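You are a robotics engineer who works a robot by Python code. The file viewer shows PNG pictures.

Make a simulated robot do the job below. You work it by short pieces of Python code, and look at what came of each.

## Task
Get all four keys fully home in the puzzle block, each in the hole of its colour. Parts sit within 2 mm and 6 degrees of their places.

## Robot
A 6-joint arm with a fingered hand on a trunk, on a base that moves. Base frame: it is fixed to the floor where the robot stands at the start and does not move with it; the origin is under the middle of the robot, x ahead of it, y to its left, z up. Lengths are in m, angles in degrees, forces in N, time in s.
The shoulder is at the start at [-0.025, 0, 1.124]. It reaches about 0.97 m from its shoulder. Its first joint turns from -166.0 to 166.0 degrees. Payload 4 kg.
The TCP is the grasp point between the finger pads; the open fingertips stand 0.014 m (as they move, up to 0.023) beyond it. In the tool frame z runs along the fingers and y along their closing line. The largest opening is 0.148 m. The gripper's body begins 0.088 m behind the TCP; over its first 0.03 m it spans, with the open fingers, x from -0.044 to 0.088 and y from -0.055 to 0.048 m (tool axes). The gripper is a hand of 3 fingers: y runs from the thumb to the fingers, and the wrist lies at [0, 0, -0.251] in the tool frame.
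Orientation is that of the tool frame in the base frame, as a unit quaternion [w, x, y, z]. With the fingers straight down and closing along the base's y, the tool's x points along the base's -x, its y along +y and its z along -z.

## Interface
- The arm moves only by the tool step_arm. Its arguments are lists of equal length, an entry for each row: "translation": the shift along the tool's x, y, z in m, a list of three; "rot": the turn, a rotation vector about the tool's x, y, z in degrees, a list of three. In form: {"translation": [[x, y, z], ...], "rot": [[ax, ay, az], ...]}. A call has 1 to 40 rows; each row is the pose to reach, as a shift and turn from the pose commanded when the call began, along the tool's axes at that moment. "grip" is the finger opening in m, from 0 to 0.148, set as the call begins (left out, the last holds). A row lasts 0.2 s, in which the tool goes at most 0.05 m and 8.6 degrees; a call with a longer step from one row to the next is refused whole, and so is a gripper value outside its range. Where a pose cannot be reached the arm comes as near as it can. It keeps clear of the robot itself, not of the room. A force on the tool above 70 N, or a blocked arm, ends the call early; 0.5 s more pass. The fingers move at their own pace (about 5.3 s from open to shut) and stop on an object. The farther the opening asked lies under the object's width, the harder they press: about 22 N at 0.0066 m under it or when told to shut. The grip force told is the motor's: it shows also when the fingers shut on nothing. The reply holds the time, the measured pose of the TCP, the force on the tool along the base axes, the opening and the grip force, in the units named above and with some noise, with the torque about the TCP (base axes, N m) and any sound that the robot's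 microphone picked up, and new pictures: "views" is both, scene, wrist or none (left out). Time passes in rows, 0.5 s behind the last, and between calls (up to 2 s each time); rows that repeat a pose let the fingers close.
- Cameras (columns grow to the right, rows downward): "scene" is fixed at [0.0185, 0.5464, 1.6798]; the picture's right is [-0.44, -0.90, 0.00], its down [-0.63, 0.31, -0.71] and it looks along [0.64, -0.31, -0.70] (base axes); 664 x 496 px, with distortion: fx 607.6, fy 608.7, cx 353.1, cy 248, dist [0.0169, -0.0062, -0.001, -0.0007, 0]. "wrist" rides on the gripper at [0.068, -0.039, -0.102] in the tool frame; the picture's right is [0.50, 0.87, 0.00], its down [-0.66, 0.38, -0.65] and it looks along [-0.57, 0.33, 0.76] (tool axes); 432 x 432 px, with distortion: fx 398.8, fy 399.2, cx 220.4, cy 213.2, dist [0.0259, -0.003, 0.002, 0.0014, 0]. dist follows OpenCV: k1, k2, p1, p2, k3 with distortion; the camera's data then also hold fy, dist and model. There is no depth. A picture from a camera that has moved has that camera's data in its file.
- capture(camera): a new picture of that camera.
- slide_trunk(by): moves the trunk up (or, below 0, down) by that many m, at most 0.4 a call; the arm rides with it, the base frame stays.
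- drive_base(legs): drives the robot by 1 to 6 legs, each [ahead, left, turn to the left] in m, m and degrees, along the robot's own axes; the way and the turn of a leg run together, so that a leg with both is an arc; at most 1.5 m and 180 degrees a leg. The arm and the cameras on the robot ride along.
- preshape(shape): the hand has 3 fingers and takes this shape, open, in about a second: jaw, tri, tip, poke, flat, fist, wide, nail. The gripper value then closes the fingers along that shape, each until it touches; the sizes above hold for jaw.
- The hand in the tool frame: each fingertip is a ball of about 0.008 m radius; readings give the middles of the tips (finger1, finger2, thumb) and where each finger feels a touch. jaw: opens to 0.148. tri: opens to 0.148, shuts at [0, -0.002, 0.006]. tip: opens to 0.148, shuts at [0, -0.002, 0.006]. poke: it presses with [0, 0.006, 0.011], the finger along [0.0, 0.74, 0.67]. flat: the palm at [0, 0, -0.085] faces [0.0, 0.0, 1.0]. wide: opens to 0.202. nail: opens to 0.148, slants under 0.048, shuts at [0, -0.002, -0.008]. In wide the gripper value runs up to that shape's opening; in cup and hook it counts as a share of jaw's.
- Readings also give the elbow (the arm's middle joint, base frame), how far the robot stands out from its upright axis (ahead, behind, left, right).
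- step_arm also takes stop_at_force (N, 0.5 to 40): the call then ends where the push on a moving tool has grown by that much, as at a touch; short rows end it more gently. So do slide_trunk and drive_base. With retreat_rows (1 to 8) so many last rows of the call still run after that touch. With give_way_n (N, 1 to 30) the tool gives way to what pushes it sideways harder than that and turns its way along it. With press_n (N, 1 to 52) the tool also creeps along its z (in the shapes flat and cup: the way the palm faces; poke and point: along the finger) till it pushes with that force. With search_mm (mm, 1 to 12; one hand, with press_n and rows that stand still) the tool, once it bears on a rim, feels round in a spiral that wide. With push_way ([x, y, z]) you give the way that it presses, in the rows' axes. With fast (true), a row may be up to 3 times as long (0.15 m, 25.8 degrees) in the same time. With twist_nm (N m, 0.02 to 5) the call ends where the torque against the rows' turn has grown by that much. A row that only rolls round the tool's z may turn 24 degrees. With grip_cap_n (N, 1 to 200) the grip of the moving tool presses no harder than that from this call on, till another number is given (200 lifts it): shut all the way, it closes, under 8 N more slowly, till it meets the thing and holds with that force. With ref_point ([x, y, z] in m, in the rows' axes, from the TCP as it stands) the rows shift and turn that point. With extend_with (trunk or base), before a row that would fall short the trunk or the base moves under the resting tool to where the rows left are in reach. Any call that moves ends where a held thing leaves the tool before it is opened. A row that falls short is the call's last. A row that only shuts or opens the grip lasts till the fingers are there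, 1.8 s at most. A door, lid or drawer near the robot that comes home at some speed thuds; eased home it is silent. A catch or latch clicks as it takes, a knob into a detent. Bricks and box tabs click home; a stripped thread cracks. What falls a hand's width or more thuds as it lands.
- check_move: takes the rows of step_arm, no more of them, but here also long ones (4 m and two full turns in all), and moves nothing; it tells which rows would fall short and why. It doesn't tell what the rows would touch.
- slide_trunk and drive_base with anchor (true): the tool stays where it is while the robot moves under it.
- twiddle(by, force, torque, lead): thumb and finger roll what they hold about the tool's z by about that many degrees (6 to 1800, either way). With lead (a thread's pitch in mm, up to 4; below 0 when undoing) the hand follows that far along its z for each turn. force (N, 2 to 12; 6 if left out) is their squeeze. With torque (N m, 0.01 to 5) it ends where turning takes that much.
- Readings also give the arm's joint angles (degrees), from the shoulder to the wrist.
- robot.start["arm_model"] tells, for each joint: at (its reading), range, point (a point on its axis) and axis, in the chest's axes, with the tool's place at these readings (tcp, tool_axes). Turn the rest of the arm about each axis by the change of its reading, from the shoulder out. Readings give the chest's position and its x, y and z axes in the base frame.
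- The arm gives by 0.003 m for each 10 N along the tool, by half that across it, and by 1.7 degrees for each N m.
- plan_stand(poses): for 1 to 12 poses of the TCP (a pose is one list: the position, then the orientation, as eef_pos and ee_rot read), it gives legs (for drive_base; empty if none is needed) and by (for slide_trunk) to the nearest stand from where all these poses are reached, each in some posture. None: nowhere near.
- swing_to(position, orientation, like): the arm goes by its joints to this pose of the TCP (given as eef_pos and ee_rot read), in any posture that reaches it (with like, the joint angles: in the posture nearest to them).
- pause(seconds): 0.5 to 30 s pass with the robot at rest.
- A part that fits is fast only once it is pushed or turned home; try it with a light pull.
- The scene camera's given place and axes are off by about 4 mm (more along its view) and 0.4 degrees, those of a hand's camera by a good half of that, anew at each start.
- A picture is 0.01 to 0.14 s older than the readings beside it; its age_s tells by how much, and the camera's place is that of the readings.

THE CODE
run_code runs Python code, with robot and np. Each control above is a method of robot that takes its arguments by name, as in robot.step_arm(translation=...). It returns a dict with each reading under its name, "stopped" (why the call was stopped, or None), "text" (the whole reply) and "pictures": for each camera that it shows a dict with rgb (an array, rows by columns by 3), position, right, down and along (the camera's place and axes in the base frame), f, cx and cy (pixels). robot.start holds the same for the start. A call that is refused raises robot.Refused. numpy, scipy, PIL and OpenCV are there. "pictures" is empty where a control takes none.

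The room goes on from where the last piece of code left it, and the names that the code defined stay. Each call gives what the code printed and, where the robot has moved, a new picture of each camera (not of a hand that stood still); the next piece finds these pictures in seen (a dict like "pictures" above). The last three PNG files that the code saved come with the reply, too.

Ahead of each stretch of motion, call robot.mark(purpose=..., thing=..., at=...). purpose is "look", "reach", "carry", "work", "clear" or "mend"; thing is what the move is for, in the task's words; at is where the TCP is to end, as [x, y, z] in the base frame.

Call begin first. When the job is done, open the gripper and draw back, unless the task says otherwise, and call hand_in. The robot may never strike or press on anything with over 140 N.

Request:
begin()

```text
The code runs in /workdir/runs/start0.
time_s: 0.0
eef_pos: [0.2991, 0.1731, 1.2159]
ee_rot: [0.0, 0.0, 1.0, 0.0]
contact_force: [0.2, -0.4, 0.8]
wrist_torque: [-0.01, 0.0, 0.0]
finger_gap: 0.1479
grasp_force: 0.1
shape: jaw
fingertips: [[0.0711, 0.0407, 0.0055], [-0.0707, 0.0416, 0.0061], [-0.0002, -0.0819, 0.0061]]
joint angles: [-32.4, -9.2, 0.0, 104.4, -4.2, 78.4, -57.0]
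elbow: [0.0032, -0.0121, 1.4992]
trunk travel left (down, up): [-0.274, 0.043]
robot x, y, heading: [-0.0015, -0.001, 0.1]
stands out: [0.381, 0.279, 0.336, 0.26]
chest position: [-0.0541, -0.0013, 1.1282]
chest axes: [[0.991, 0.0, -0.1336], [0.0, 1.0, 0.0], [0.1336, 0.0, 0.991]]
at 0 s; pictures: scene, wrist
```

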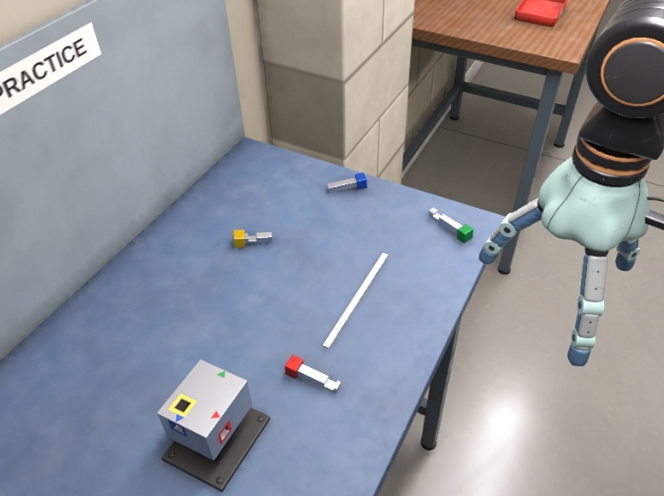

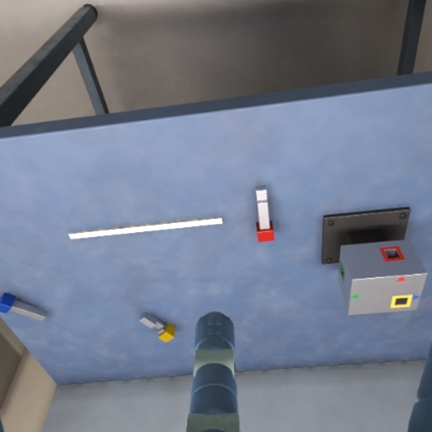

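```python
import json
from PIL import Image
print(robot.start.keys())
print(robot.start['text'])
print(robot.start['arm_model'])
for k,p in robot.start['pictures'].items():
    print(k,{a:b for a,b in p.items() if a!='rgb'})
P0=robot.start['pictures']
def crop(p,box,s=6,name='c.png'):
    im=Image.fromarray(p['rgb'] if isinstance(p,dict) else p).crop(box)
    im=im.resize((im.width*s,im.height*s),Image.BICUBIC); im.save(name)
crop(P0['scene'],(140,330,360,496),5,'a.png')
crop(P0['scene'],(210,150,500,270),4,'b.png')
crop(P0['wrist'],(230,170,432,330),5,'c.png')
```

```text
dict_keys(['stopped', 'text', 'time_s', 'eef_pos', 'ee_rot', 'contact_force', 'wrist_torque', 'finger_gap', 'grasp_force', 'shape', 'fingertips', 'joint angles', 'elbow', 'trunk travel left (down, up)', 'robot x, y, heading', 'stands out', 'chest position', 'chest axes', 'pictures', 'arm_model'])
time_s: 0.0
eef_pos: [0.2991, 0.1731, 1.2159]
ee_rot: [0.0, 0.0, 1.0, 0.0]
contact_force: [0.2, -0.4, 0.8]
wrist_torque: [-0.01, 0.0, 0.0]
finger_gap: 0.1479
grasp_force: 0.1
shape: jaw
fingertips: [[0.0711, 0.0407, 0.0055], [-0.0707, 0.0416, 0.0061], [-0.0002, -0.0819, 0.0061]]
joint angles: [-32.4, -9.2, 0.0, 104.4, -4.2, 78.4, -57.0]
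elbow: [0.0032, -0.0121, 1.4992]
trunk travel left (down, up): [-0.274, 0.043]
robot x, y, heading: [-0.0015, -0.001, 0.1]
stands out: [0.381, 0.279, 0.336, 0.26]
chest position: [-0.0541, -0.0013, 1.1282]
chest axes: [[0.991, 0.0, -0.1336], [0.0, 1.0, 0.0], [0.1336, 0.0, 0.991]]
{'at': [-32.42, -9.25, 0.0, 104.37, -4.21, 78.41, -56.96], 'range': [[-164.0, 164.0], [-84.0, 118.0], [0.0, 0.0], [2.0, 147.0], [-164.0, 164.0], [-115.0, 115.0], [-172.0, 172.0]], 'point': [[0.03, 0.0, -0.1675], [0.03, 0.0, 0.0], [0.0148, -0.0097, 0.1109], [0.0109, -0.0121, 0.3756], [0.1067, 0.0487, 0.4036], [0.3043, 0.1742, 0.3827], [0.3137, 0.1742, 0.3133]], 'axis': [[0.0, 0.0, -1.0], [-0.5361, 0.8441, 0.0], [0.0, 0.0, 0.0], [-0.5361, 0.8441, 0.0], [0.8408, 0.534, -0.0893], [-0.5402, 0.8384, -0.0732], [0.1339, -0.0002, -0.991]], 'slides': [False, False, False, False, False, False, False], 'tcp': [0.3379, 0.1742, 0.1342], 'tool_axes': [[-0.991, 0.0001, -0.1339], [0.0001, 1.0, -0.0002], [0.1339, -0.0002, -0.991]]}
scene {'position': array([0.0185, 0.5464, 1.6798]), 'right': array([-0.4408, -0.8976,  0.    ]), 'down': array([-0.6302,  0.3095, -0.712 ]), 'along': array([ 0.6391, -0.3139, -0.7022]), 'f': 607.6, 'cx': 353.1, 'cy': 248.0, 'fy': 608.7, 'dist': array([ 0.0169, -0.0062, -0.001 , -0.0007,  0.    ]), 'model': 'radial', 'age_s': 0.104}
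wrist {'position': array([0.2293, 0.1355, 1.3168]), 'right': array([-5.013e-01,  8.653e-01, -5.000e-04]), 'down': array([0.6546, 0.3797, 0.6537]), 'along': array([ 0.5658,  0.3274, -0.7567]), 'f': 398.8, 'cx': 220.4, 'cy': 213.2, 'fy': 399.2, 'dist': array([ 0.0259, -0.003 ,  0.002 ,  0.0014,  0.    ]), 'model': 'radial', 'age_s': 0.031}
at 0 s; pictures: a.png, b.png, c.png
```

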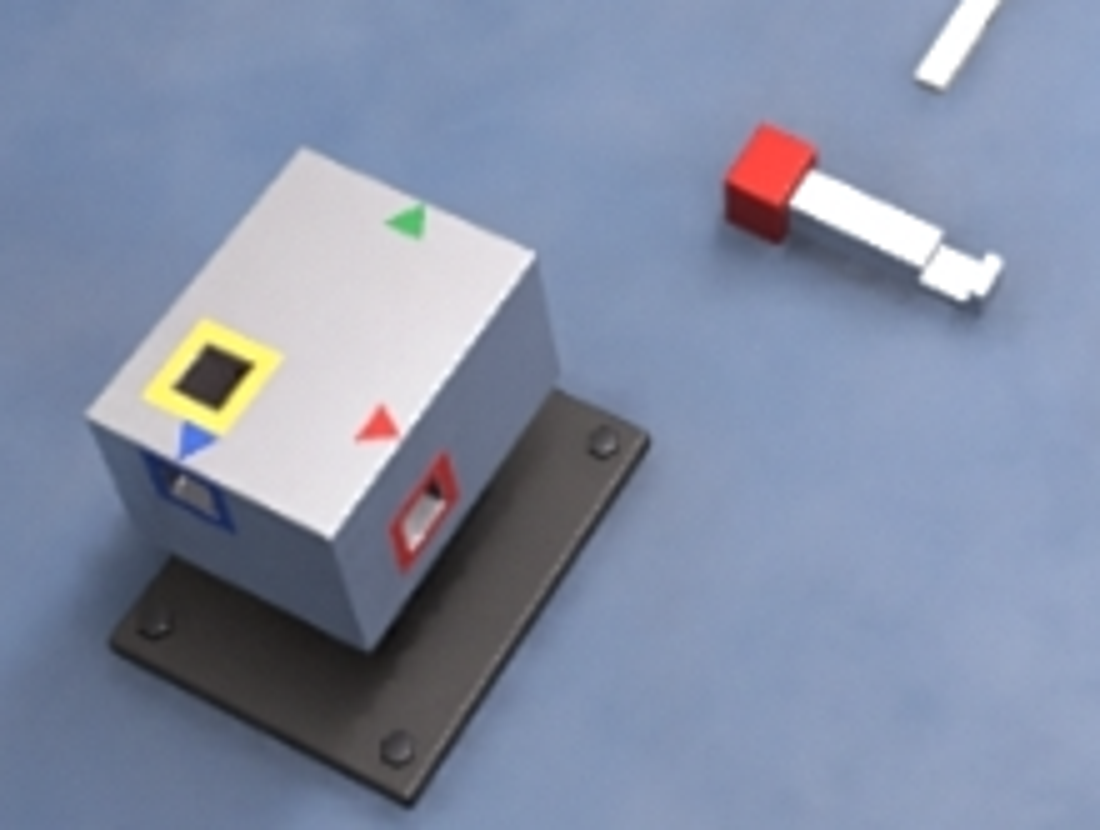

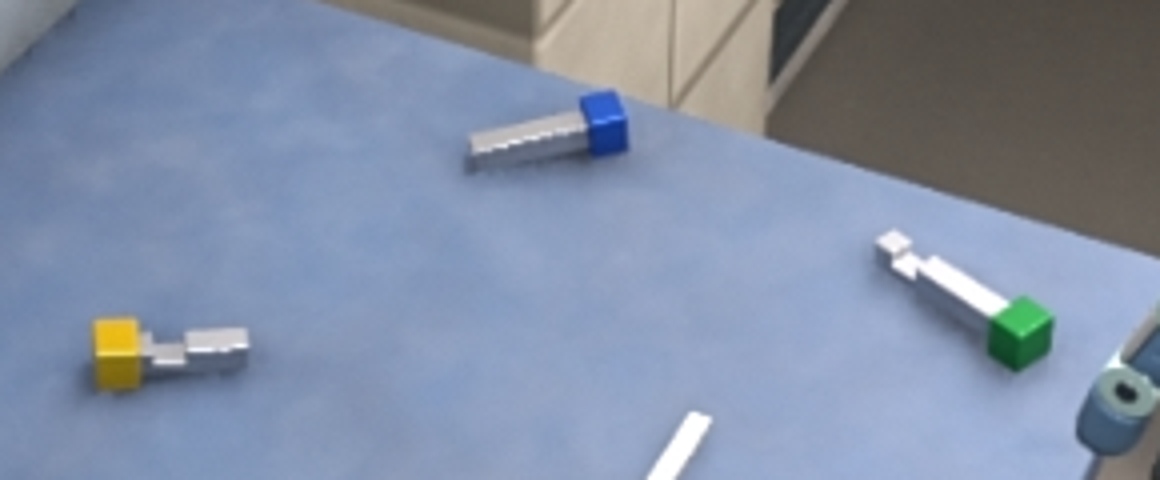

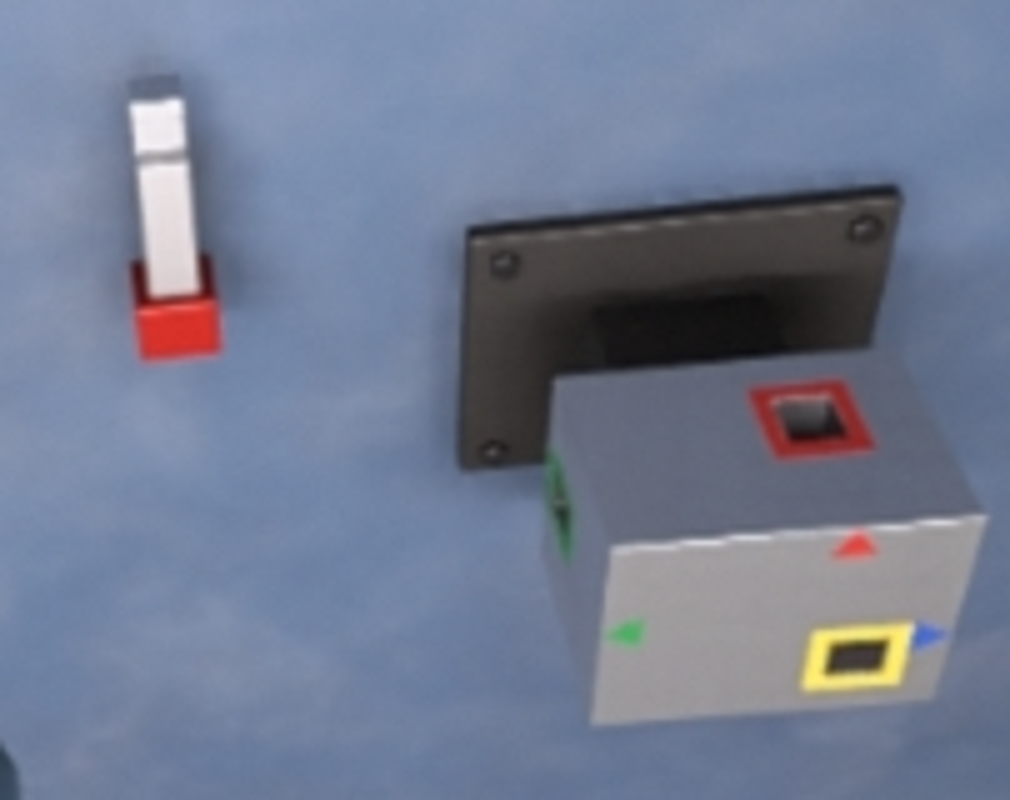

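```python
import cv2
from scipy.spatial.transform import Rotation as Rot, Slerp
from scipy.optimize import least_squares
np.set_printoptions(precision=4,suppress=True,linewidth=160)
def avg(cam,n=8):
    ps=[robot.capture(camera=cam)['pictures'][cam] for i in range(n)]
    p=dict(ps[-1]); p['f32']=np.mean([q['rgb'].astype(np.float32) for q in ps],0); p['rgb']=np.clip(p['f32']+.5,0,255).astype(np.uint8)
    for k in ['position','right','down','along']: p[k]=np.mean([q[k] for q in ps],0)
    return p
r=robot.capture(camera='scene'); print(r['text'])
S0=avg('scene',10); W0=avg('wrist',10)
print(robot.capture(camera='wrist')['text'])
print({a:b for a,b in W0.items() if a not in('rgb','f32')})
def K(p): return np.array([[p['f'],0,p['cx']],[0,p['fy'],p['cy']],[0,0,1.]])
def Rc(p):
    M=np.array([p['right'],p['down'],p['along']]); u,s,vt=np.linalg.svd(M); return u@vt
def proj(p,X):
    X=np.atleast_2d(np.array(X,float)); Xc=(X-p['position'])@Rc(p).T
    x=Xc[:,0]/Xc[:,2]; y=Xc[:,1]/Xc[:,2]; k1,k2,p1,p2,k3=p['dist']; r2=x*x+y*y
    f=1+k1*r2+k2*r2**2+k3*r2**3
    xd=x*f+2*p1*x*y+p2*(r2+2*x*x); yd=y*f+p1*(r2+2*y*y)+2*p2*x*y
    return np.c_[p['f']*xd+p['cx'],p['fy']*yd+p['cy']]
def ray(p,uv):
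    n=cv2.undistortPoints(np.array([[uv]],float),K(p),np.array(p['dist'],float))[0,0]
    d=Rc(p).T@np.array([n[0],n[1],1]); return np.array(p['position']),d/np.linalg.norm(d)
def tri(*obs):
    A=np.zeros((3,3));b=np.zeros(3);rs=[ray(p,uv) for p,uv in obs]
    for o,d in rs:
        M=np.eye(3)-np.outer(d,d);A+=M;b+=M@o
    X=np.linalg.solve(A,b); return X,[round(float(np.linalg.norm(np.cross(X-o,d))),4) for o,d in rs]
def onz(p,uv,z):
    o,d=ray(p,uv); return o+d*(z-o[2])/d[2]
def mont(items,name):
    ims=[]
    for p,box,s in items:
        im=Image.fromarray(p['rgb']).crop(box); ims.append(im.resize((im.width*s,im.height*s),Image.LANCZOS))
    W=sum(i.width for i in ims);H=max(i.height for i in ims);o=Image.new('RGB',(W,H));x=0
    for i in ims:o.paste(i,(x,0));x+=i.width
    o.save(name)
mont([(S0,(420,195,480,255),12),(S0,(280,345,345,405),12)],'a.png')
mont([(S0,(222,210,282,270),12),(S0,(318,155,378,215),12)],'b.png')
mont([(W0,(235,180,295,250),10),(W0,(130,295,190,355),10),(W0,(0,280,55,340),10)],'c.png')
```

```text
taken
taken
{'position': array([0.2293, 0.1355, 1.3168]), 'right': array([-0.5013,  0.8653, -0.0005]), 'down': array([0.6546, 0.3797, 0.6537]), 'along': array([ 0.5658,  0.3274, -0.7567]), 'f': 398.8, 'cx': 220.4, 'cy': 213.2, 'fy': 399.2, 'dist': array([ 0.0259, -0.003 ,  0.002 ,  0.0014,  0.    ]), 'model': 'radial', 'age_s': 0.031}
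at 0 s; pictures: a.png, b.png, c.png
```

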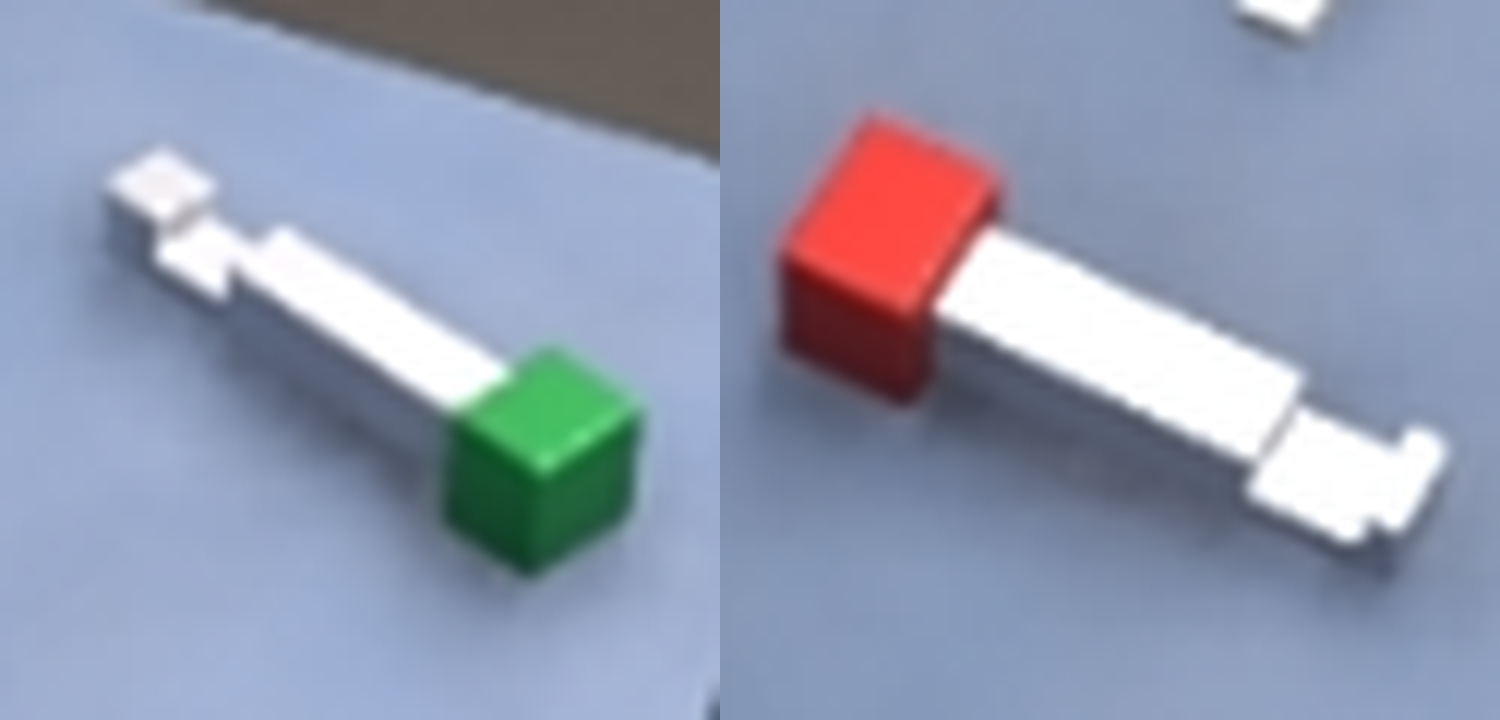

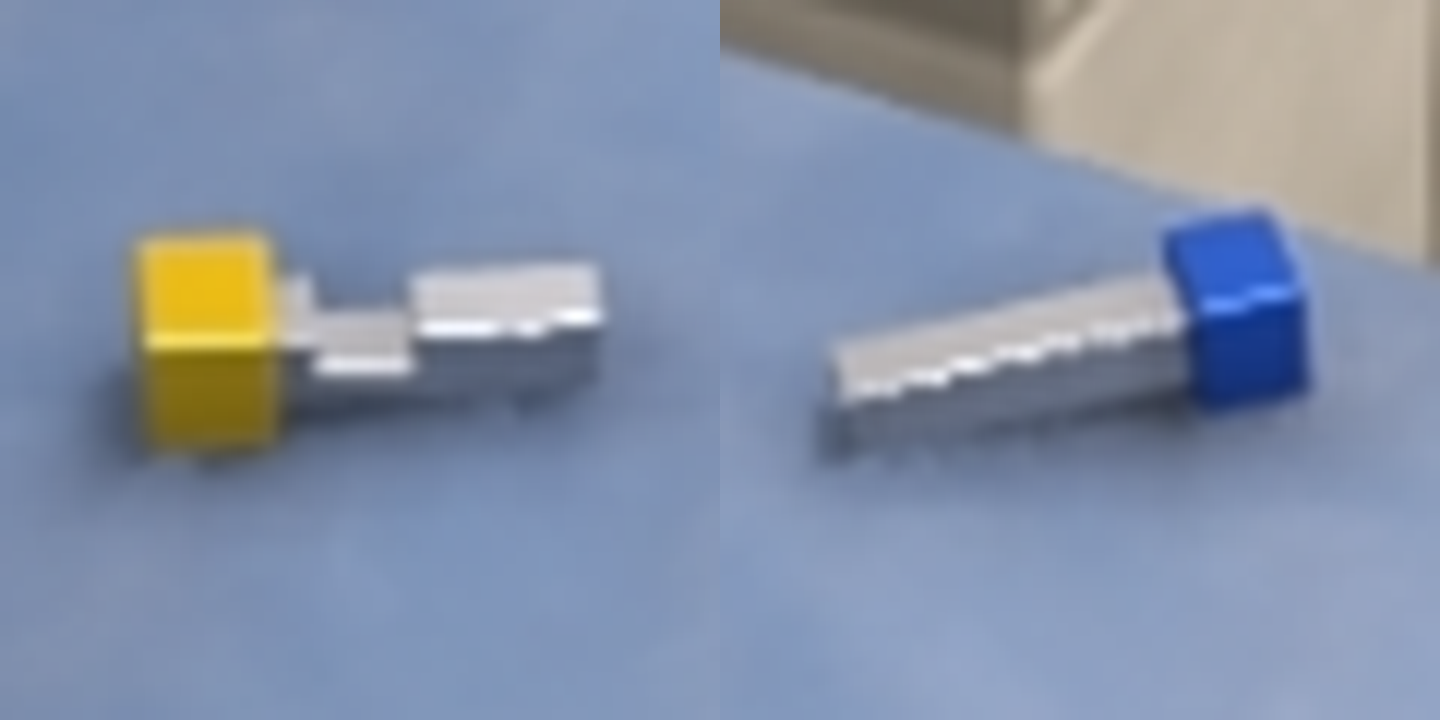

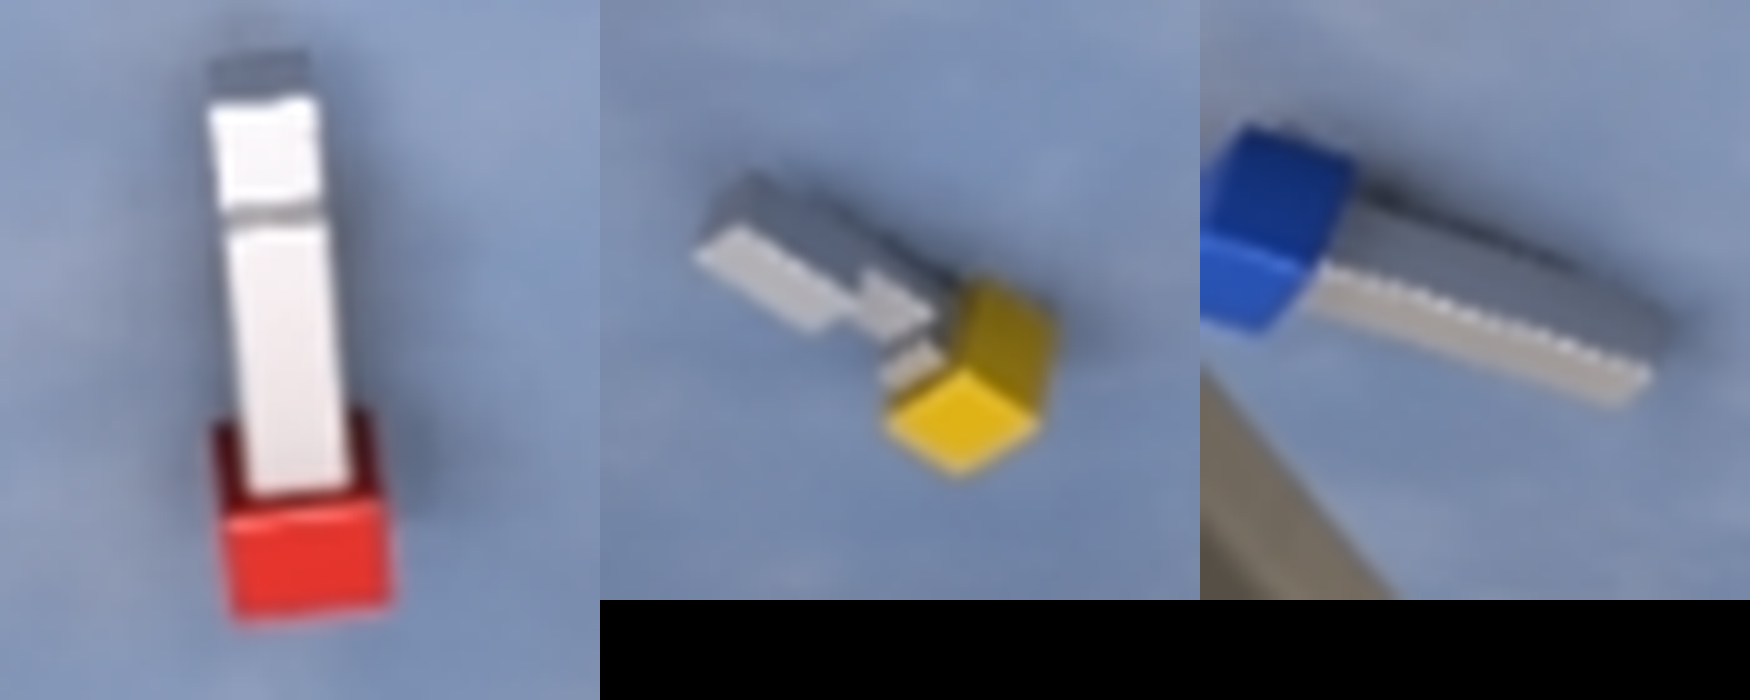

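```python
print(np.abs(S0['f32']-P0['scene']['rgb']).mean())
mont([(S0,(150,350,280,496),9)],'a.png')
mont([(W0,(312,198,432,322),10)],'b.png')
```

```text
0.6863803
at 0 s; pictures: a.png, b.png
```

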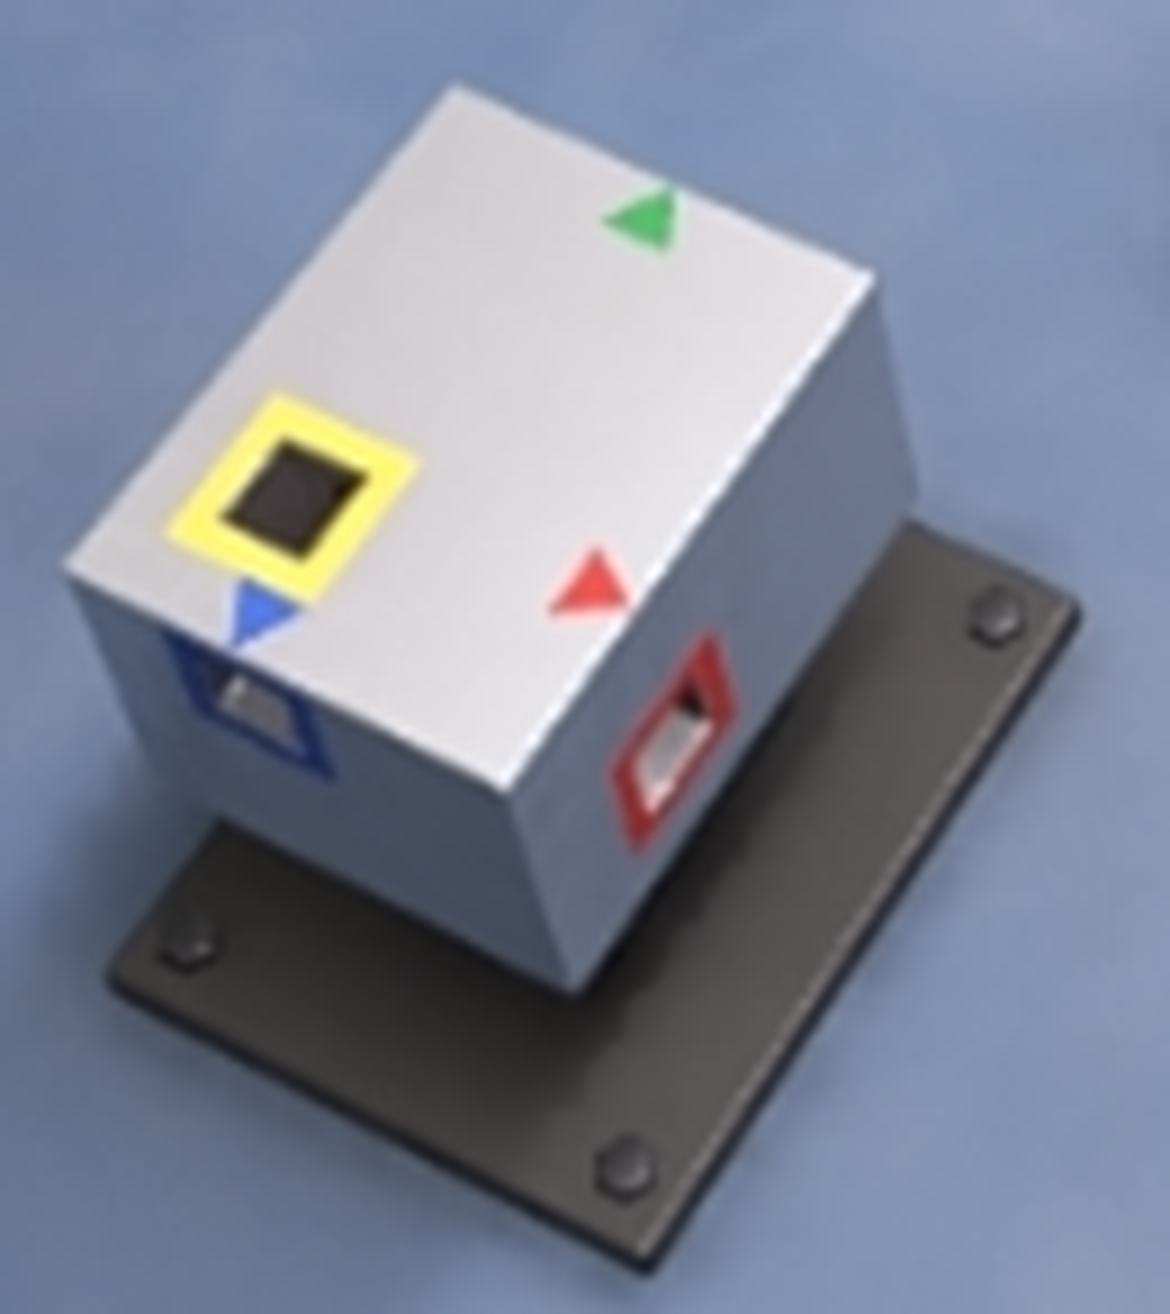

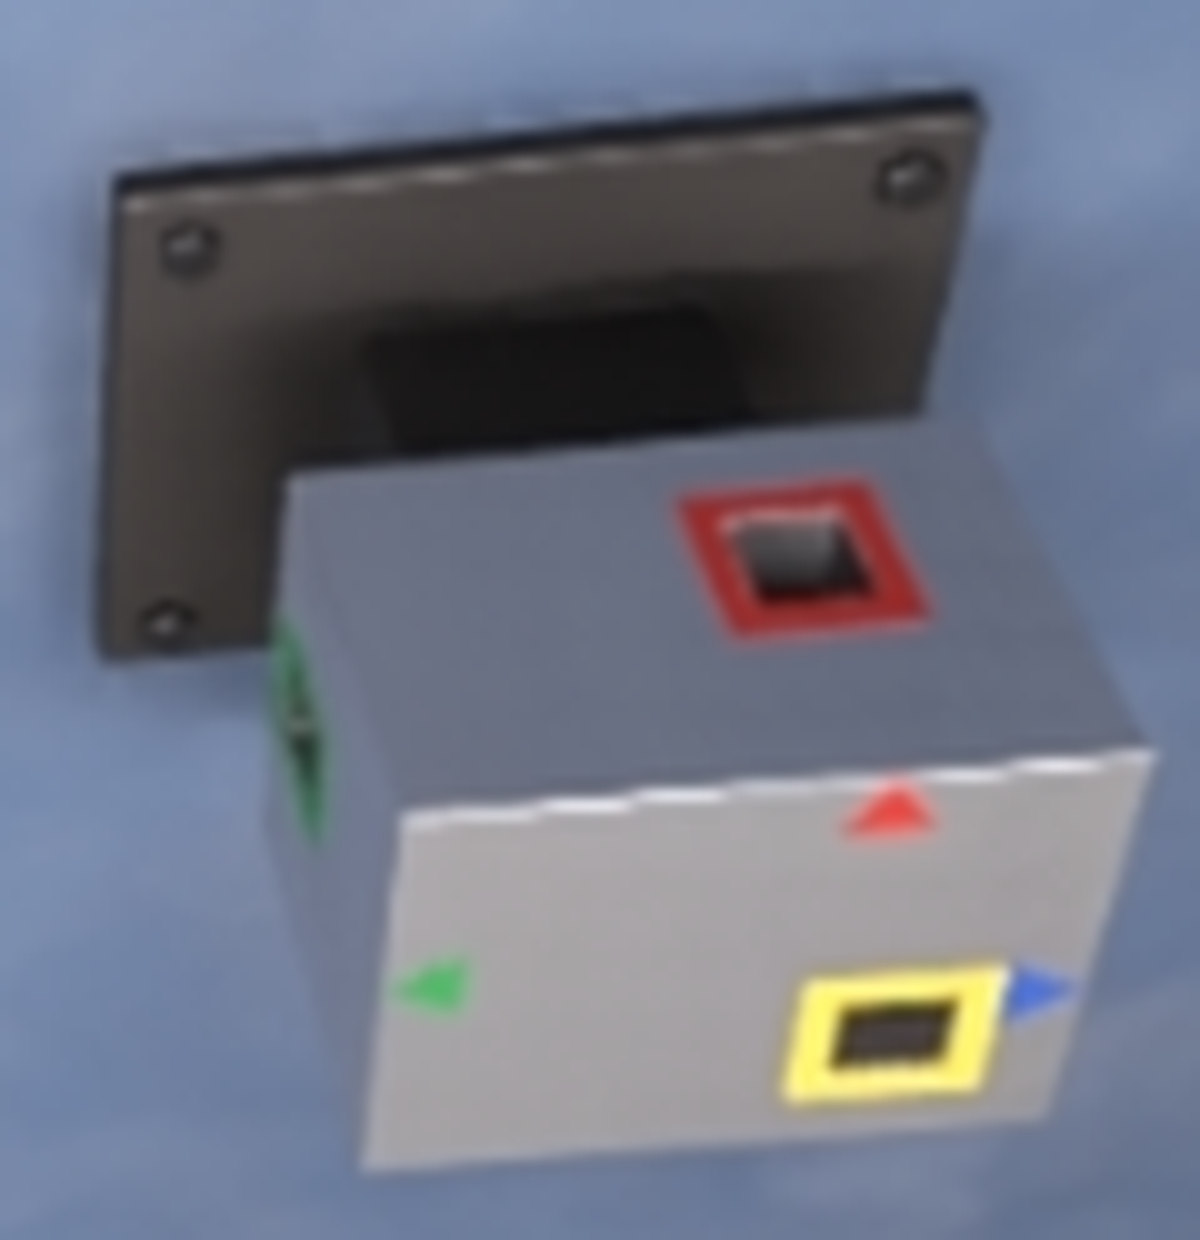

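```python
def px(x0,y0,s): return lambda X,Y:(x0+X/s-.5,y0+Y/s-.5)
a=px(150,350,9); b=px(312,198,10)
pts={'top_GR':(a(877,273),b(403,817)),'top_RB':(a(506,793),b(1157,747)),'top_Bback':(a(63,568),b(1045,1116)),'top_Gback':(a(455,83),b(361,1171)),
'bot_GR':(a(920,498),b(290,473)),'bot_RB':(a(571,997),b(968,410)),
'yel':(a(294,500),b(895,1035)),'red':(a(674,742),b(802,558)),
'y1':(a(422,460),b(803,978)),'y2':(a(312,606),b(1010,962)),'y3':(a(165,535),b(982,1092)),'y4':(a(275,392),b(782,1106)),
'r1':(a(714,630),b(732,640)),'r2':(a(609,774),b(933,620)),'r3':(a(636,857),b(871,478)),'r4':(a(740,714),b(675,497)),
'bolt1':(a(997,615),b(189,248)),'bolt2':(a(624,1166),b(911,180)),
'plate1':(a(1078,600),b(120,205)),'plate2':(a(645,1255),b(985,118)),
'gtri':(a(675,185),b(390,990)),'rtri':(a(632,604),b(898,780)),'btri':(a(233,648),b(1078,988))}
T={}
for k,(u,v) in pts.items():
    X,e=tri((S0,u),(W0,v)); T[k]=X; print(k,X,e)
ar=px(280-60,345,12); br=px(235,180,10)
for k,(u,v) in {'rh1':(ar(873,110),br(232,625)),'rh2':(ar(1003,175),br(222,517)),'rh3':(ar(908,312),br(387,500)),'rh4':(ar(779,251),br(395,604)),'tip1':(ar(1450,443),br(209,103)),'tip2':(ar(1400,532),br(317,95))}.items():
    print(k,*tri((S0,u),(W0,v)))
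ay=px(222,210,12); by=px(130-60,295,10)
for k,(u,v) in {'yh1':(ay(137,238),by(958,480)),'yh2':(ay(268,232),by(882,425)),'yh3':(ay(275,338),by(965,368)),'yh4':(ay(145,342),by(1042,425)),'tip1':(ay(597,262),by(692,257)),'tip2':(ay(603,320),by(742,224))}.items():
    print(k,*tri((S0,u),(W0,v)))
ab=px(318-60,155,12); bb=px(-120,280,10)
for k,(u,v) in {'bh1':(ab(1163,228),bb(1262,335)),'bh2':(ab(1200,308),bb(1315,260)),'tip1':(ab(832,345),bb(1622,410)),'tip2':(ab(847,402),bb(1655,372))}.items():
    print(k,*tri((S0,u),(W0,v)))
print(tri((S0,(386,254)),(W0,(69.5,236))),tri((S0,(326,346)),(W0,(222,220.5))))
```

```text
top_GR [0.4851 0.4737 0.9905] [0.0, 0.0]
top_RB [0.4299 0.546  0.9884] [0.0001, 0.0001]
top_Bback [0.4902 0.5921 0.9889] [0.0004, 0.0004]
top_Gback [0.5449 0.5199 0.9905] [0.0002, 0.0002]
bot_GR [0.4857 0.4745 0.9288] [0.0004, 0.0004]
bot_RB [0.4317 0.5466 0.927 ] [0.0002, 0.0002]
yel [0.4864 0.5602 0.9897] [0.0, 0.0]
red [0.4487 0.522  0.9524] [0.0002, 0.0002]
y1 [0.4848 0.5422 0.989 ] [0.0003, 0.0003]
y2 [0.4688 0.5623 0.9891] [0.0004, 0.0004]
y3 [0.4885 0.5779 0.9908] [0.0002, 0.0002]
y4 [0.5046 0.5581 0.9904] [0.0001, 0.0001]
r1 [0.4561 0.5119 0.9652] [0.0006, 0.0006]
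r2 [0.4412 0.5321 0.9643] [0.0004, 0.0004]
r3 [0.4409 0.532  0.9398] [0.0001, 0.0001]
r4 [0.4558 0.5115 0.9405] [0.0002, 0.0002]
bolt1 [0.4848 0.4667 0.8885] [0.0, 0.0]
bolt2 [0.4243 0.5473 0.887 ] [0.0, 0.0]
plate1 [0.4835 0.4538 0.8867] [0.0008, 0.0008]
plate2 [0.4111 0.5485 0.8856] [0.0004, 0.0004]
gtri [0.5123 0.4957 0.9909] [0.0003, 0.0003]
rtri [0.4494 0.5221 0.9897] [0.0, 0.0]
btri [0.4677 0.5739 0.9891] [0.0, 0.0]
rh1 [0.5559 0.3869 0.907 ] [0.0003, 0.0003]
rh2 [0.5407 0.3753 0.9045] [0.0001, 0.0001]
rh3 [0.5269 0.394  0.9041] [0.0002, 0.0002]
rh4 [0.5415 0.4055 0.906 ] [0.0001, 0.0001]
tip1 [0.4862 0.3382 0.8937] [0.0003, 0.0003]
tip2 [0.4772 0.3494 0.8944] [0.0005, 0.0005]
yh1 [0.8604 0.3817 0.9104] [0.0008, 0.0008]
yh2 [0.8541 0.3628 0.9086] [0.0012, 0.0012]
yh3 [0.8326 0.3693 0.9068] [0.0014, 0.0014]
yh4 [0.8381 0.3879 0.9094] [0.0012, 0.0012]
tip1 [0.836  0.3164 0.8988] [0.0009, 0.0009]
tip2 [0.823  0.3203 0.8986] [0.0012, 0.0012]
bh1 [0.9083 0.1067 0.9128] [0.0016, 0.0016]
bh2 [0.8886 0.1096 0.9097] [0.0022, 0.0022]
tip1 [0.9156 0.1656 0.9034] [0.0012, 0.0012]
tip2 [0.9039 0.1681 0.9012] [0.0006, 0.0006]
(array([0.6925, 0.1486, 0.8955]), [0.0004, 0.0004]) (array([0.5589, 0.3293, 0.8892]), [0.0008, 0.0008])
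at 0 s; pictures: none, as the robot has not moved
```

```python
def q2R(q): return Rot.from_quat([q[1],q[2],q[3],q[0]]).as_matrix()
def R2q(R):
    q=Rot.from_matrix(R).as_quat(); return [q[3],q[0],q[1],q[2]]
def Rz(d): return Rot.from_euler('z',d,degrees=True).as_matrix()
def Ry(d): return Rot.from_euler('y',d,degrees=True).as_matrix()
def Rx(d): return Rot.from_euler('x',d,degrees=True).as_matrix()
def Rv(v): return Rot.from_rotvec(np.radians(v)).as_matrix()
S0['cam']='s';W0['cam']='w'
# parameters: name:(value,sigma)
PR={'tz':(0.883,.02),'bx':(0.4851,.02),'by':(0.4737,.02),'bz':(0.99,.02),'ba':(37.4,5),'LU':(.076,.01),'LV':(.091,.01),'LZ':(.062,.01),
'gu':(.035,.01),'gz':(-.044,.02),'rv':(.0604,.01),'rz':(-.037,.01),'yu':(.0535,.01),'yv':(.068,.01),'bu':(.047,.01),'bzz':(-.012,.01),'fo':(.0127,.003),'fi':(.0075,.003),
'hw':(.011,.003),'hl':(.018,.004),'sw':(.007,.002),'Lg':(.08,.02),'Lr':(.066,.02),'Ly':(.05,.02),'Lb':(.06,.02)}
for c,(x,y,an) in {'g':(.66,0,15),'r':(.534,.385,218),'y':(.843,.366,-107),'b':(.898,.108,79)}.items():
    PR[c+'X']=(x,.1);PR[c+'Y']=(y,.1);PR[c+'A']=(an,30);PR[c+'P']=(3,2)
for i in range(3):
    PR['st%d'%i]=(0,.003 if i<2 else .005);PR['sr%d'%i]=(0,.3);PR['wt%d'%i]=(0,.0018 if i<2 else .003);PR['wr%d'%i]=(0,.2)
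M={k:v[0] for k,v in PR.items()}
def cal(p,m=None):
    m=m or M; c=p['cam']; R=Rc(p); q=dict(p)
    q['position']=p['position']+R.T@np.array([m[c+'t%d'%i] for i in range(3)])
    R2=Rv([m[c+'r%d'%i] for i in range(3)])@R
    q['right'],q['down'],q['along']=R2; return q
def B(m,*uvz): return np.array([m['bx'],m['by'],m['bz']])+Rz(m['ba'])@np.array(uvz)
def keypose(m,c): # origin: middle of head's front face; x along shaft, z = notch side
    R=Rz(m[c+'A'])@Ry(m[c+'P']); return np.array([m[c+'X'],m[c+'Y'],m['tz']+m['hw']]),R
def KP(m,c,*x):
    o,R=keypose(m,c); return o+R@np.array(x)
OBS=[]
def ob(p,uv,f,s=.4): OBS.append((p,np.array(uv),f,s))
F={'top_GR':lambda m:B(m,0,0,0),'top_RB':lambda m:B(m,0,m['LV'],0),'top_Bback':lambda m:B(m,m['LU'],m['LV'],0),'top_Gback':lambda m:B(m,m['LU'],0,0),
'bot_GR':lambda m:B(m,0,0,-m['LZ']),'bot_RB':lambda m:B(m,0,m['LV'],-m['LZ']),'yel':lambda m:B(m,m['yu'],m['yv'],0),'red':lambda m:B(m,0,m['rv'],m['rz'])}
for n,(i,j) in {'y1':(-1,-1),'y2':(-1,1),'y3':(1,1),'y4':(1,-1)}.items(): F[n]=lambda m,i=i,j=j:B(m,m['yu']+i*m['fo'],m['yv']+j*m['fo'],0)
for n,(i,j) in {'r1':(-1,1),'r2':(1,1),'r3':(1,-1),'r4':(-1,-1)}.items(): F[n]=lambda m,i=i,j=j:B(m,0,m['rv']+i*m['fo'],m['rz']+j*m['fo'])
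F['gtri']=lambda m:B(m,m['gu'],.001,0);F['rtri']=lambda m:B(m,.001,m['rv'],0);F['btri']=lambda m:B(m,m['bu'],m['LV']-.001,0)
for k,f in F.items(): ob(S0,pts[k][0],f);ob(W0,pts[k][1],f)
ob(W0,b(300,730),lambda m:B(m,m['gu'],0,m['gz']),.6)
ob(S0,a(335,785),lambda m:B(m,m['bu']-m['fo'],m['LV'],m['bzz']-m['fo']),.6)
ob(S0,a(160,628),lambda m:B(m,m['bu']+m['fo'],m['LV'],m['bzz']+m['fo']),.9)
def hd(c,i,j,k=1): return lambda m:KP(m,c,-m['hl']*i,j*m['hw'],k*m['hw'])
def tp(c,j,k=1): return lambda m:KP(m,c,m['L'+c],j*m['sw'],k*m['sw'])
for f,u,v in [(hd('r',1,1),ar(873,110),br(232,625)),(hd('r',0,1),ar(1003,175),br(222,517)),(hd('r',0,-1),ar(908,312),br(387,500)),(hd('r',1,-1),ar(779,251),br(395,604)),(tp('r',1),ar(1450,443),br(209,103)),(tp('r',-1),ar(1400,532),br(317,95)),
 (hd('r',0,-1,-1),ar(912,410),br(372,410)),
 (hd('y',1,1),ay(137,238),by(958,480)),(hd('y',0,1),ay(268,232),by(882,425)),(hd('y',0,-1),ay(275,338),by(965,368)),(hd('y',1,-1),ay(145,342),by(1042,425)),(tp('y',1),ay(597,262),by(692,257)),(tp('y',-1),ay(603,320),by(742,224)),
 (hd('y',1,-1,-1),ay(150,455),by(1062,322)),
 (hd('b',0,-1),ab(1163,228),bb(1262,335)),(hd('b',0,1),ab(1200,308),bb(1315,260)),(tp('b',-1),ab(832,345),bb(1622,410)),(tp('b',1),ab(847,402),bb(1655,372)),(hd('b',1,1,-1),ab(1310,393),bb(1247,122))]:
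    ob(S0,u,f,.5);ob(W0,v,f,.5)
ag=px(420,195,12)
for f,u in [(hd('g',0,-1),ag(552,343)),(hd('g',1,-1),ag(645,402)),(hd('g',1,1),ag(543,470)),(hd('g',0,1),ag(452,412)),(hd('g',1,1,-1),ag(530,582)),(hd('g',0,1,-1),ag(442,520)),(hd('g',1,-1,-1),ag(632,512)),(tp('g',1),ag(105,185)),(tp('g',-1),ag(165,146))]: ob(S0,u,f,.5)
def solve(keys=None,extra=None,useobs=True):
    global M
    keys=keys or list(PR)
    def res(x):
        m=dict(M); m.update({k:PR[k][0]+x[i]*PR[k][1] for i,k in enumerate(keys)})
        cs={}; r=[x]
        if useobs:
          for p,uv,f,s in OBS:
            if id(p) not in cs: cs[id(p)]=cal(p,m)
            r.append((proj(cs[id(p)],f(m))[0]-uv)/s)
        if extra: r.append(extra(m))
        return np.concatenate(r)
    s=least_squares(res,[(M[k]-PR[k][0])/PR[k][1] for k in keys],loss='soft_l1',f_scale=2)
    C=np.linalg.inv(s.jac.T@s.jac)
    M.update({k:PR[k][0]+s.x[i]*PR[k][1] for i,k in enumerate(keys)})
    return {k:np.sqrt(C[i,i])*PR[k][1] for i,k in enumerate(keys)},np.sqrt(np.mean(s.fun**2))
sd,rms=solve();print(rms)
print('; '.join('%s %.4f±%.4f'%(k,M[k],sd[k]) for k in sd))
s=cal(S0);w=cal(W0)
U=Rz(M['ba'])[:,0];V=Rz(M['ba'])[:,1];Z=np.array([0,0,1.])
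for n,X in {'corner':onz(s,(503,215),M['tz']),'edge':onz(s,(376,494),M['tz']),'back':onz(s,(246,138),M['tz']),'we1':onz(w,(0,139),M['tz']),'we2':onz(w,(431,84),M['tz']),'leg':onz(s,(429,446),0),'legw':onz(w,(62,12),0)}.items(): print(n,X,X@U,X@V)
```

```text
0.518510181814803
tz 0.8766±0.0050; bx 0.4849±0.0034; by 0.4756±0.0032; bz 0.9872±0.0040; ba 37.8465±0.2516; LU 0.0756±0.0008; LV 0.0910±0.0008; LZ 0.0611±0.0007; gu 0.0354±0.0006; gz -0.0450±0.0012; rv 0.0607±0.0006; rz -0.0373±0.0005; yu 0.0536±0.0006; yv 0.0676±0.0006; bu 0.0468±0.0006; bzz -0.0145±0.0014; fo 0.0128±0.0002; fi 0.0075±0.0030; hw 0.0117±0.0002; hl 0.0192±0.0004; sw 0.0071±0.0003; Lg 0.0795±0.0019; Lr 0.0671±0.0009; Ly 0.0510±0.0008; Lb 0.0607±0.0009; gX 0.6890±0.0053; gY -0.0075±0.0033; gA 14.7274±1.2518; gP 2.9824±1.2589; rX 0.5351±0.0039; rY 0.3869±0.0028; rA 218.1015±0.4079; rP 5.0636±0.8431; yX 0.8486±0.0066; yY 0.3695±0.0032; yA -105.8536±1.0385; yP 5.5750±0.9624; bX 0.9087±0.0072; bY 0.1065±0.0032; bA 80.5016±1.3429; bP 3.4745±0.9955; st0 -0.0017±0.0027; sr0 0.2000±0.1347; wt0 0.0000±0.0017; wr0 -0.2299±0.1613; st1 -0.0004±0.0023; sr1 0.0647±0.1712; wt1 -0.0004±0.0017; wr1 -0.0545±0.1591; st2 0.0032±0.0046; sr2 0.2826±0.1882; wt2 -0.0019±0.0027; wr2 -0.0928±0.1456
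corner [ 0.7006 -0.1156  0.8766] 0.4822919511895775 -0.5210852484090366
edge [0.3165 0.3671 0.8766] 0.47516200892182703 0.0956835730303487
back [1.1722 0.2569 0.8766] 1.0832199510586864 -0.5163159514406027
we1 [0.5869 0.0247 0.8766] 0.4785994222004194 -0.34058430115209437
we2 [0.2689 0.4344 0.8766] 0.4788584052117022 0.1780766683784476
leg [ 0.6973 -0.0358  0.    ] 0.5286962884150416 -0.45607170661902857
legw [ 0.7508 -0.1147 -0.    ] 0.522513291168953 -0.5511881451934422
at 0 s; pictures: none, as the robot has not moved
```

```python
AM=robot.start['arm_model']; JI=[0,1,3,4,5,6]
Q0=np.array(AM['at']); RG=np.array(AM['range'])
def fk(q,chest):
    R=np.eye(3);t=np.zeros(3);P=[]
    for i in range(7):
        P.append(R@np.array(AM['point'][i])+t)
        if i==2: continue
        Ri=Rv(np.array(AM['axis'][i])*(q[i]-Q0[i])); p=np.array(AM['point'][i])
        t=R@(p-Ri@p)+t; R=R@Ri
    cp,cR=chest
    return cp+cR@(R@np.array(AM['tcp'])+t), cR@R@np.array(AM['tool_axes']).T,[cp+cR@p for p in P]
CH0=(np.array(robot.start['chest position']),np.array(robot.start['chest axes']).T)
print(fk(Q0,CH0)[:2])
def chest_at(u,v,h):
    return (u*U+v*V+Rz(h)@(CH0[0]+[.0015,.001,0]),Rz(h)@CH0[1])
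def ik(p,R,chest,q0):
    def f(x):
        q=np.zeros(7);q[JI]=x; pp,RR,_=fk(q,chest)
        return np.r_[(pp-p)*10,Rot.from_matrix(RR@R.T).as_rotvec()]
    lo=RG[JI,0].copy();hi=RG[JI,1].copy(); lo[3:]=[-400,-170,-400];hi[3:]=[400,170,400]
    s=least_squares(f,np.clip(np.array(q0)[JI],lo+.1,hi-.1),bounds=(lo,hi)); q=np.zeros(7);q[JI]=s.x
    return q,np.linalg.norm(s.fun)
# tool axes in the key frame: the key points along tool angle al, tool z = -key z
def G(al): return (Rz(al)@Rx(180)).T
GP=np.array([-.0078,0,.006])
def homepose(m,c):
    Rb=Rz(m['ba']);u,v,z=Rb.T
    o,x,n={'g':(B(m,m['gu'],0,m['gz']),v,z),'r':(B(m,0,m['rv'],m['rz']),u,v),'y':(B(m,m['yu'],m['yv'],0),-z,-u),'b':(B(m,m['bu'],m['LV'],m['bzz']),-v,z)}[c]
    return o,np.c_[x,np.cross(n,x),n]
for st,cs in [((.18,.12,37.8),'gr'),((.2,.18,37.8),'gr'),((.24,-.15,37.8),'yb')]:
    ch=chest_at(*st); print(st)
    for c in cs:
      for al in (106.5,193.5):
        o,R=keypose(M,c); q,e=ik(o+R@GP,R@G(al),ch,Q0*[0,1,1,1,1,1,0]); print(c,al,'pick',q.round(0),round(e,3))
        o,R=homepose(M,c)
        for d in (M['L'+c]+.015,.02):
            q,e=ik(o+R@(GP-[d,0,0]),R@G(al),ch,q); print('      ins',q.round(0),round(e,3),fk(q,ch)[2][3].round(2))
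print('far leg',[ (onz(w,(407,72),z)@U,onz(w,(407,72),z)@V,onz(w,(416,0),z)@U,onz(w,(416,0),z)@V) for z in (0,.2,.4)])
```

```text
(array([0.2987, 0.1729, 1.216 ]), array([[-1.    ,  0.0001,  0.0003],
       [ 0.0001,  1.    , -0.0002],
       [-0.0003, -0.0002, -1.    ]]))
(0.18, 0.12, 37.8)
g 106.5 pick [ 55.  57.   0.  55.   5.  66. -51.] 0.0
      ins [  15.   34.    0.   87.    3.   52. -123.] 0.0 [0.3  0.31 1.38]
      ins [   7.   32.    0.   90.    1.   50. -115.] 0.0 [0.28 0.33 1.39]
g 193.5 pick [  55.   57.    0.   55.    5.   66. -138.] 0.0
      ins [  15.   34.    0.   87.    3.   52. -210.] 0.0 [0.3  0.31 1.38]
      ins [   7.   32.    0.   90.    1.   50. -202.] 0.0 [0.28 0.33 1.39]
r 106.5 pick [ 16.  31.   0. 103.   7.  34. 142.] 0.0
      ins [ -32.   57.    0.   96.  119. -104.  238.] 0.0 [0.18 0.52 1.26]
      ins [ -29.   61.    0.   83.  114. -106.  229.] 0.0 [0.2  0.52 1.23]
r 193.5 pick [ 16.  31.   0. 103.   7.  34.  55.] 0.0
      ins [ -32.   57.    0.   96.  119. -104.  151.] 0.0 [0.18 0.52 1.26]
      ins [ -29.   61.    0.   83.  114. -106.  142.] 0.0 [0.2  0.52 1.23]
(0.2, 0.18, 37.8)
g 106.5 pick [ 59.  69.   0.  32.   5.  77. -54.] 0.0
      ins [  21.   34.    0.   87.    4.   52. -130.] 0.0 [0.29 0.34 1.38]
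      ins [  14.   31.    0.   92.    2.   49. -122.] 0.0 [0.26 0.36 1.39]
g 193.5 pick [  59.   69.    0.   32.    5.   77. -141.] 0.0
      ins [  21.   34.    0.   87.    4.   52. -217.] 0.0 [0.29 0.34 1.38]
      ins [  14.   31.    0.   92.    2.   49. -209.] 0.0 [0.26 0.36 1.39]
r 106.5 pick [ 24.  32.   0. 103.   9.  34. 132.] 0.0
      ins [-27.  53.   0. 106. 115. -99. 243.] 0.0 [0.19 0.56 1.28]
      ins [ -24.   57.    0.   94.  111. -101.  234.] 0.0 [0.2  0.56 1.26]
r 193.5 pick [ 24.  32.   0. 103.   9.  34.  45.] 0.0
      ins [-27.  53.   0. 106. 115. -99. 156.] 0.0 [0.19 0.56 1.28]
      ins [ -24.   57.    0.   94.  111. -101.  147.] 0.0 [0.2  0.56 1.26]
(0.24, -0.15, 37.8)
y 106.5 pick [  8.  54.   0.  56.   6.  59. 117.] 0.0
      ins [-49.  35.   0. 126.  48. -85. 149.] 0.0 [0.31 0.28 1.39]
      ins [-48.  42.   0. 124.  47. -88. 153.] 0.0 [0.31 0.31 1.35]
y 193.5 pick [ 8. 54.  0. 56.  6. 59. 30.] 0.0
      ins [-49.  35.   0. 126.  48. -85.  62.] 0.0 [0.31 0.28 1.39]
      ins [-48.  42.   0. 124.  47. -88.  66.] 0.0 [0.31 0.31 1.35]
b 106.5 pick [ 29.  51.   0.  63.   1.  60. -89.] 0.0
      ins [-40.  45.   0.  63.  -5.  67. 115.] 0.0 [0.35 0.32 1.33]
      ins [-36.  39.   0.  74.  -5.  61. 111.] 0.0 [0.37 0.29 1.36]
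b 193.5 pick [  29.   51.    0.   63.    1.   60. -176.] 0.0
      ins [-40.  45.   0.  63.  -5.  67.  28.] 0.0 [0.35 0.32 1.33]
      ins [-36.  39.   0.  74.  -5.  61.  24.] 0.0 [0.37 0.29 1.36]
far leg [(np.float64(0.8543393282336516), np.float64(0.5117388055839758), np.float64(0.6362592772426452), np.float64(0.5009401979383902)), (np.float64(0.7645586096827126), np.float64(0.4290024517081981), np.float64(0.5795719123976911), np.float64(0.4198425182133365)), (np.float64(0.6747778911317738), np.float64(0.34626609783242046), np.float64(0.5228845475527371), np.float64(0.33874483848828285))]
at 0 s; pictures: none, as the robot has not moved
```

```python
from scipy.interpolate import BSpline
last=robot.start; LOG=[]
def upd(r,show=True):
    global last
    last=r; LOG.append({k:v for k,v in r.items() if k!='pictures'})
    if show: print(r['text'])
    return r
def cur(): return np.array(last['eef_pos']),q2R(last['ee_rot'])
def leg_to(u,v,h):
    x,y,h0=last['robot x, y, heading']; d=Rz(-h0)@(u*U+v*V-[x,y,0]); th=np.radians(h-h0)
    A=np.eye(2) if abs(th)<1e-4 else np.array([[np.sin(th),-(1-np.cos(th))],[1-np.cos(th),np.sin(th)]])/th
    al=np.linalg.solve(A,d[:2]); return [float(al[0]),float(al[1]),float(h-h0)]
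lg=leg_to(.18,.13,37.8);print(lg)
o,R=keypose(M,'g')
robot.mark(purpose='reach',thing='green key',at=(o+R@GP).tolist())
r=upd(robot.drive_base(legs=[lg]))
```

```text
[0.13231470146645974, 0.1850675617175182, 37.699999999999996]
time_s: 2.6
eef_pos: [0.1944, 0.535, 1.2164]
ee_rot: [0.0, -0.323, 0.946, 0.0]
contact_force: [1.0, 0.6, -0.8]
wrist_torque: [0.01, -0.01, 0.0]
finger_gap: 0.1479
grasp_force: 0.0
shape: jaw
fingertips: [[0.0711, 0.0407, 0.0055], [-0.0707, 0.0416, 0.0061], [-0.0002, -0.0819, 0.0061]]
joint angles: [-32.4, -9.3, 0.0, 104.4, -4.2, 78.4, -57.0]
elbow: [0.078, 0.2097, 1.4989]
trunk travel left (down, up): [-0.274, 0.043]
robot x, y, heading: [0.0634, 0.2108, 37.5]
stands out: [0.381, 0.279, 0.337, 0.26]
chest position: [0.0229, 0.1804, 1.1281]
chest axes: [[0.7843, 0.6058, -0.1337], [-0.6113, 0.7914, -0.0002], [0.1057, 0.0819, 0.991]]
at 3 s; pictures: scene, wrist
```

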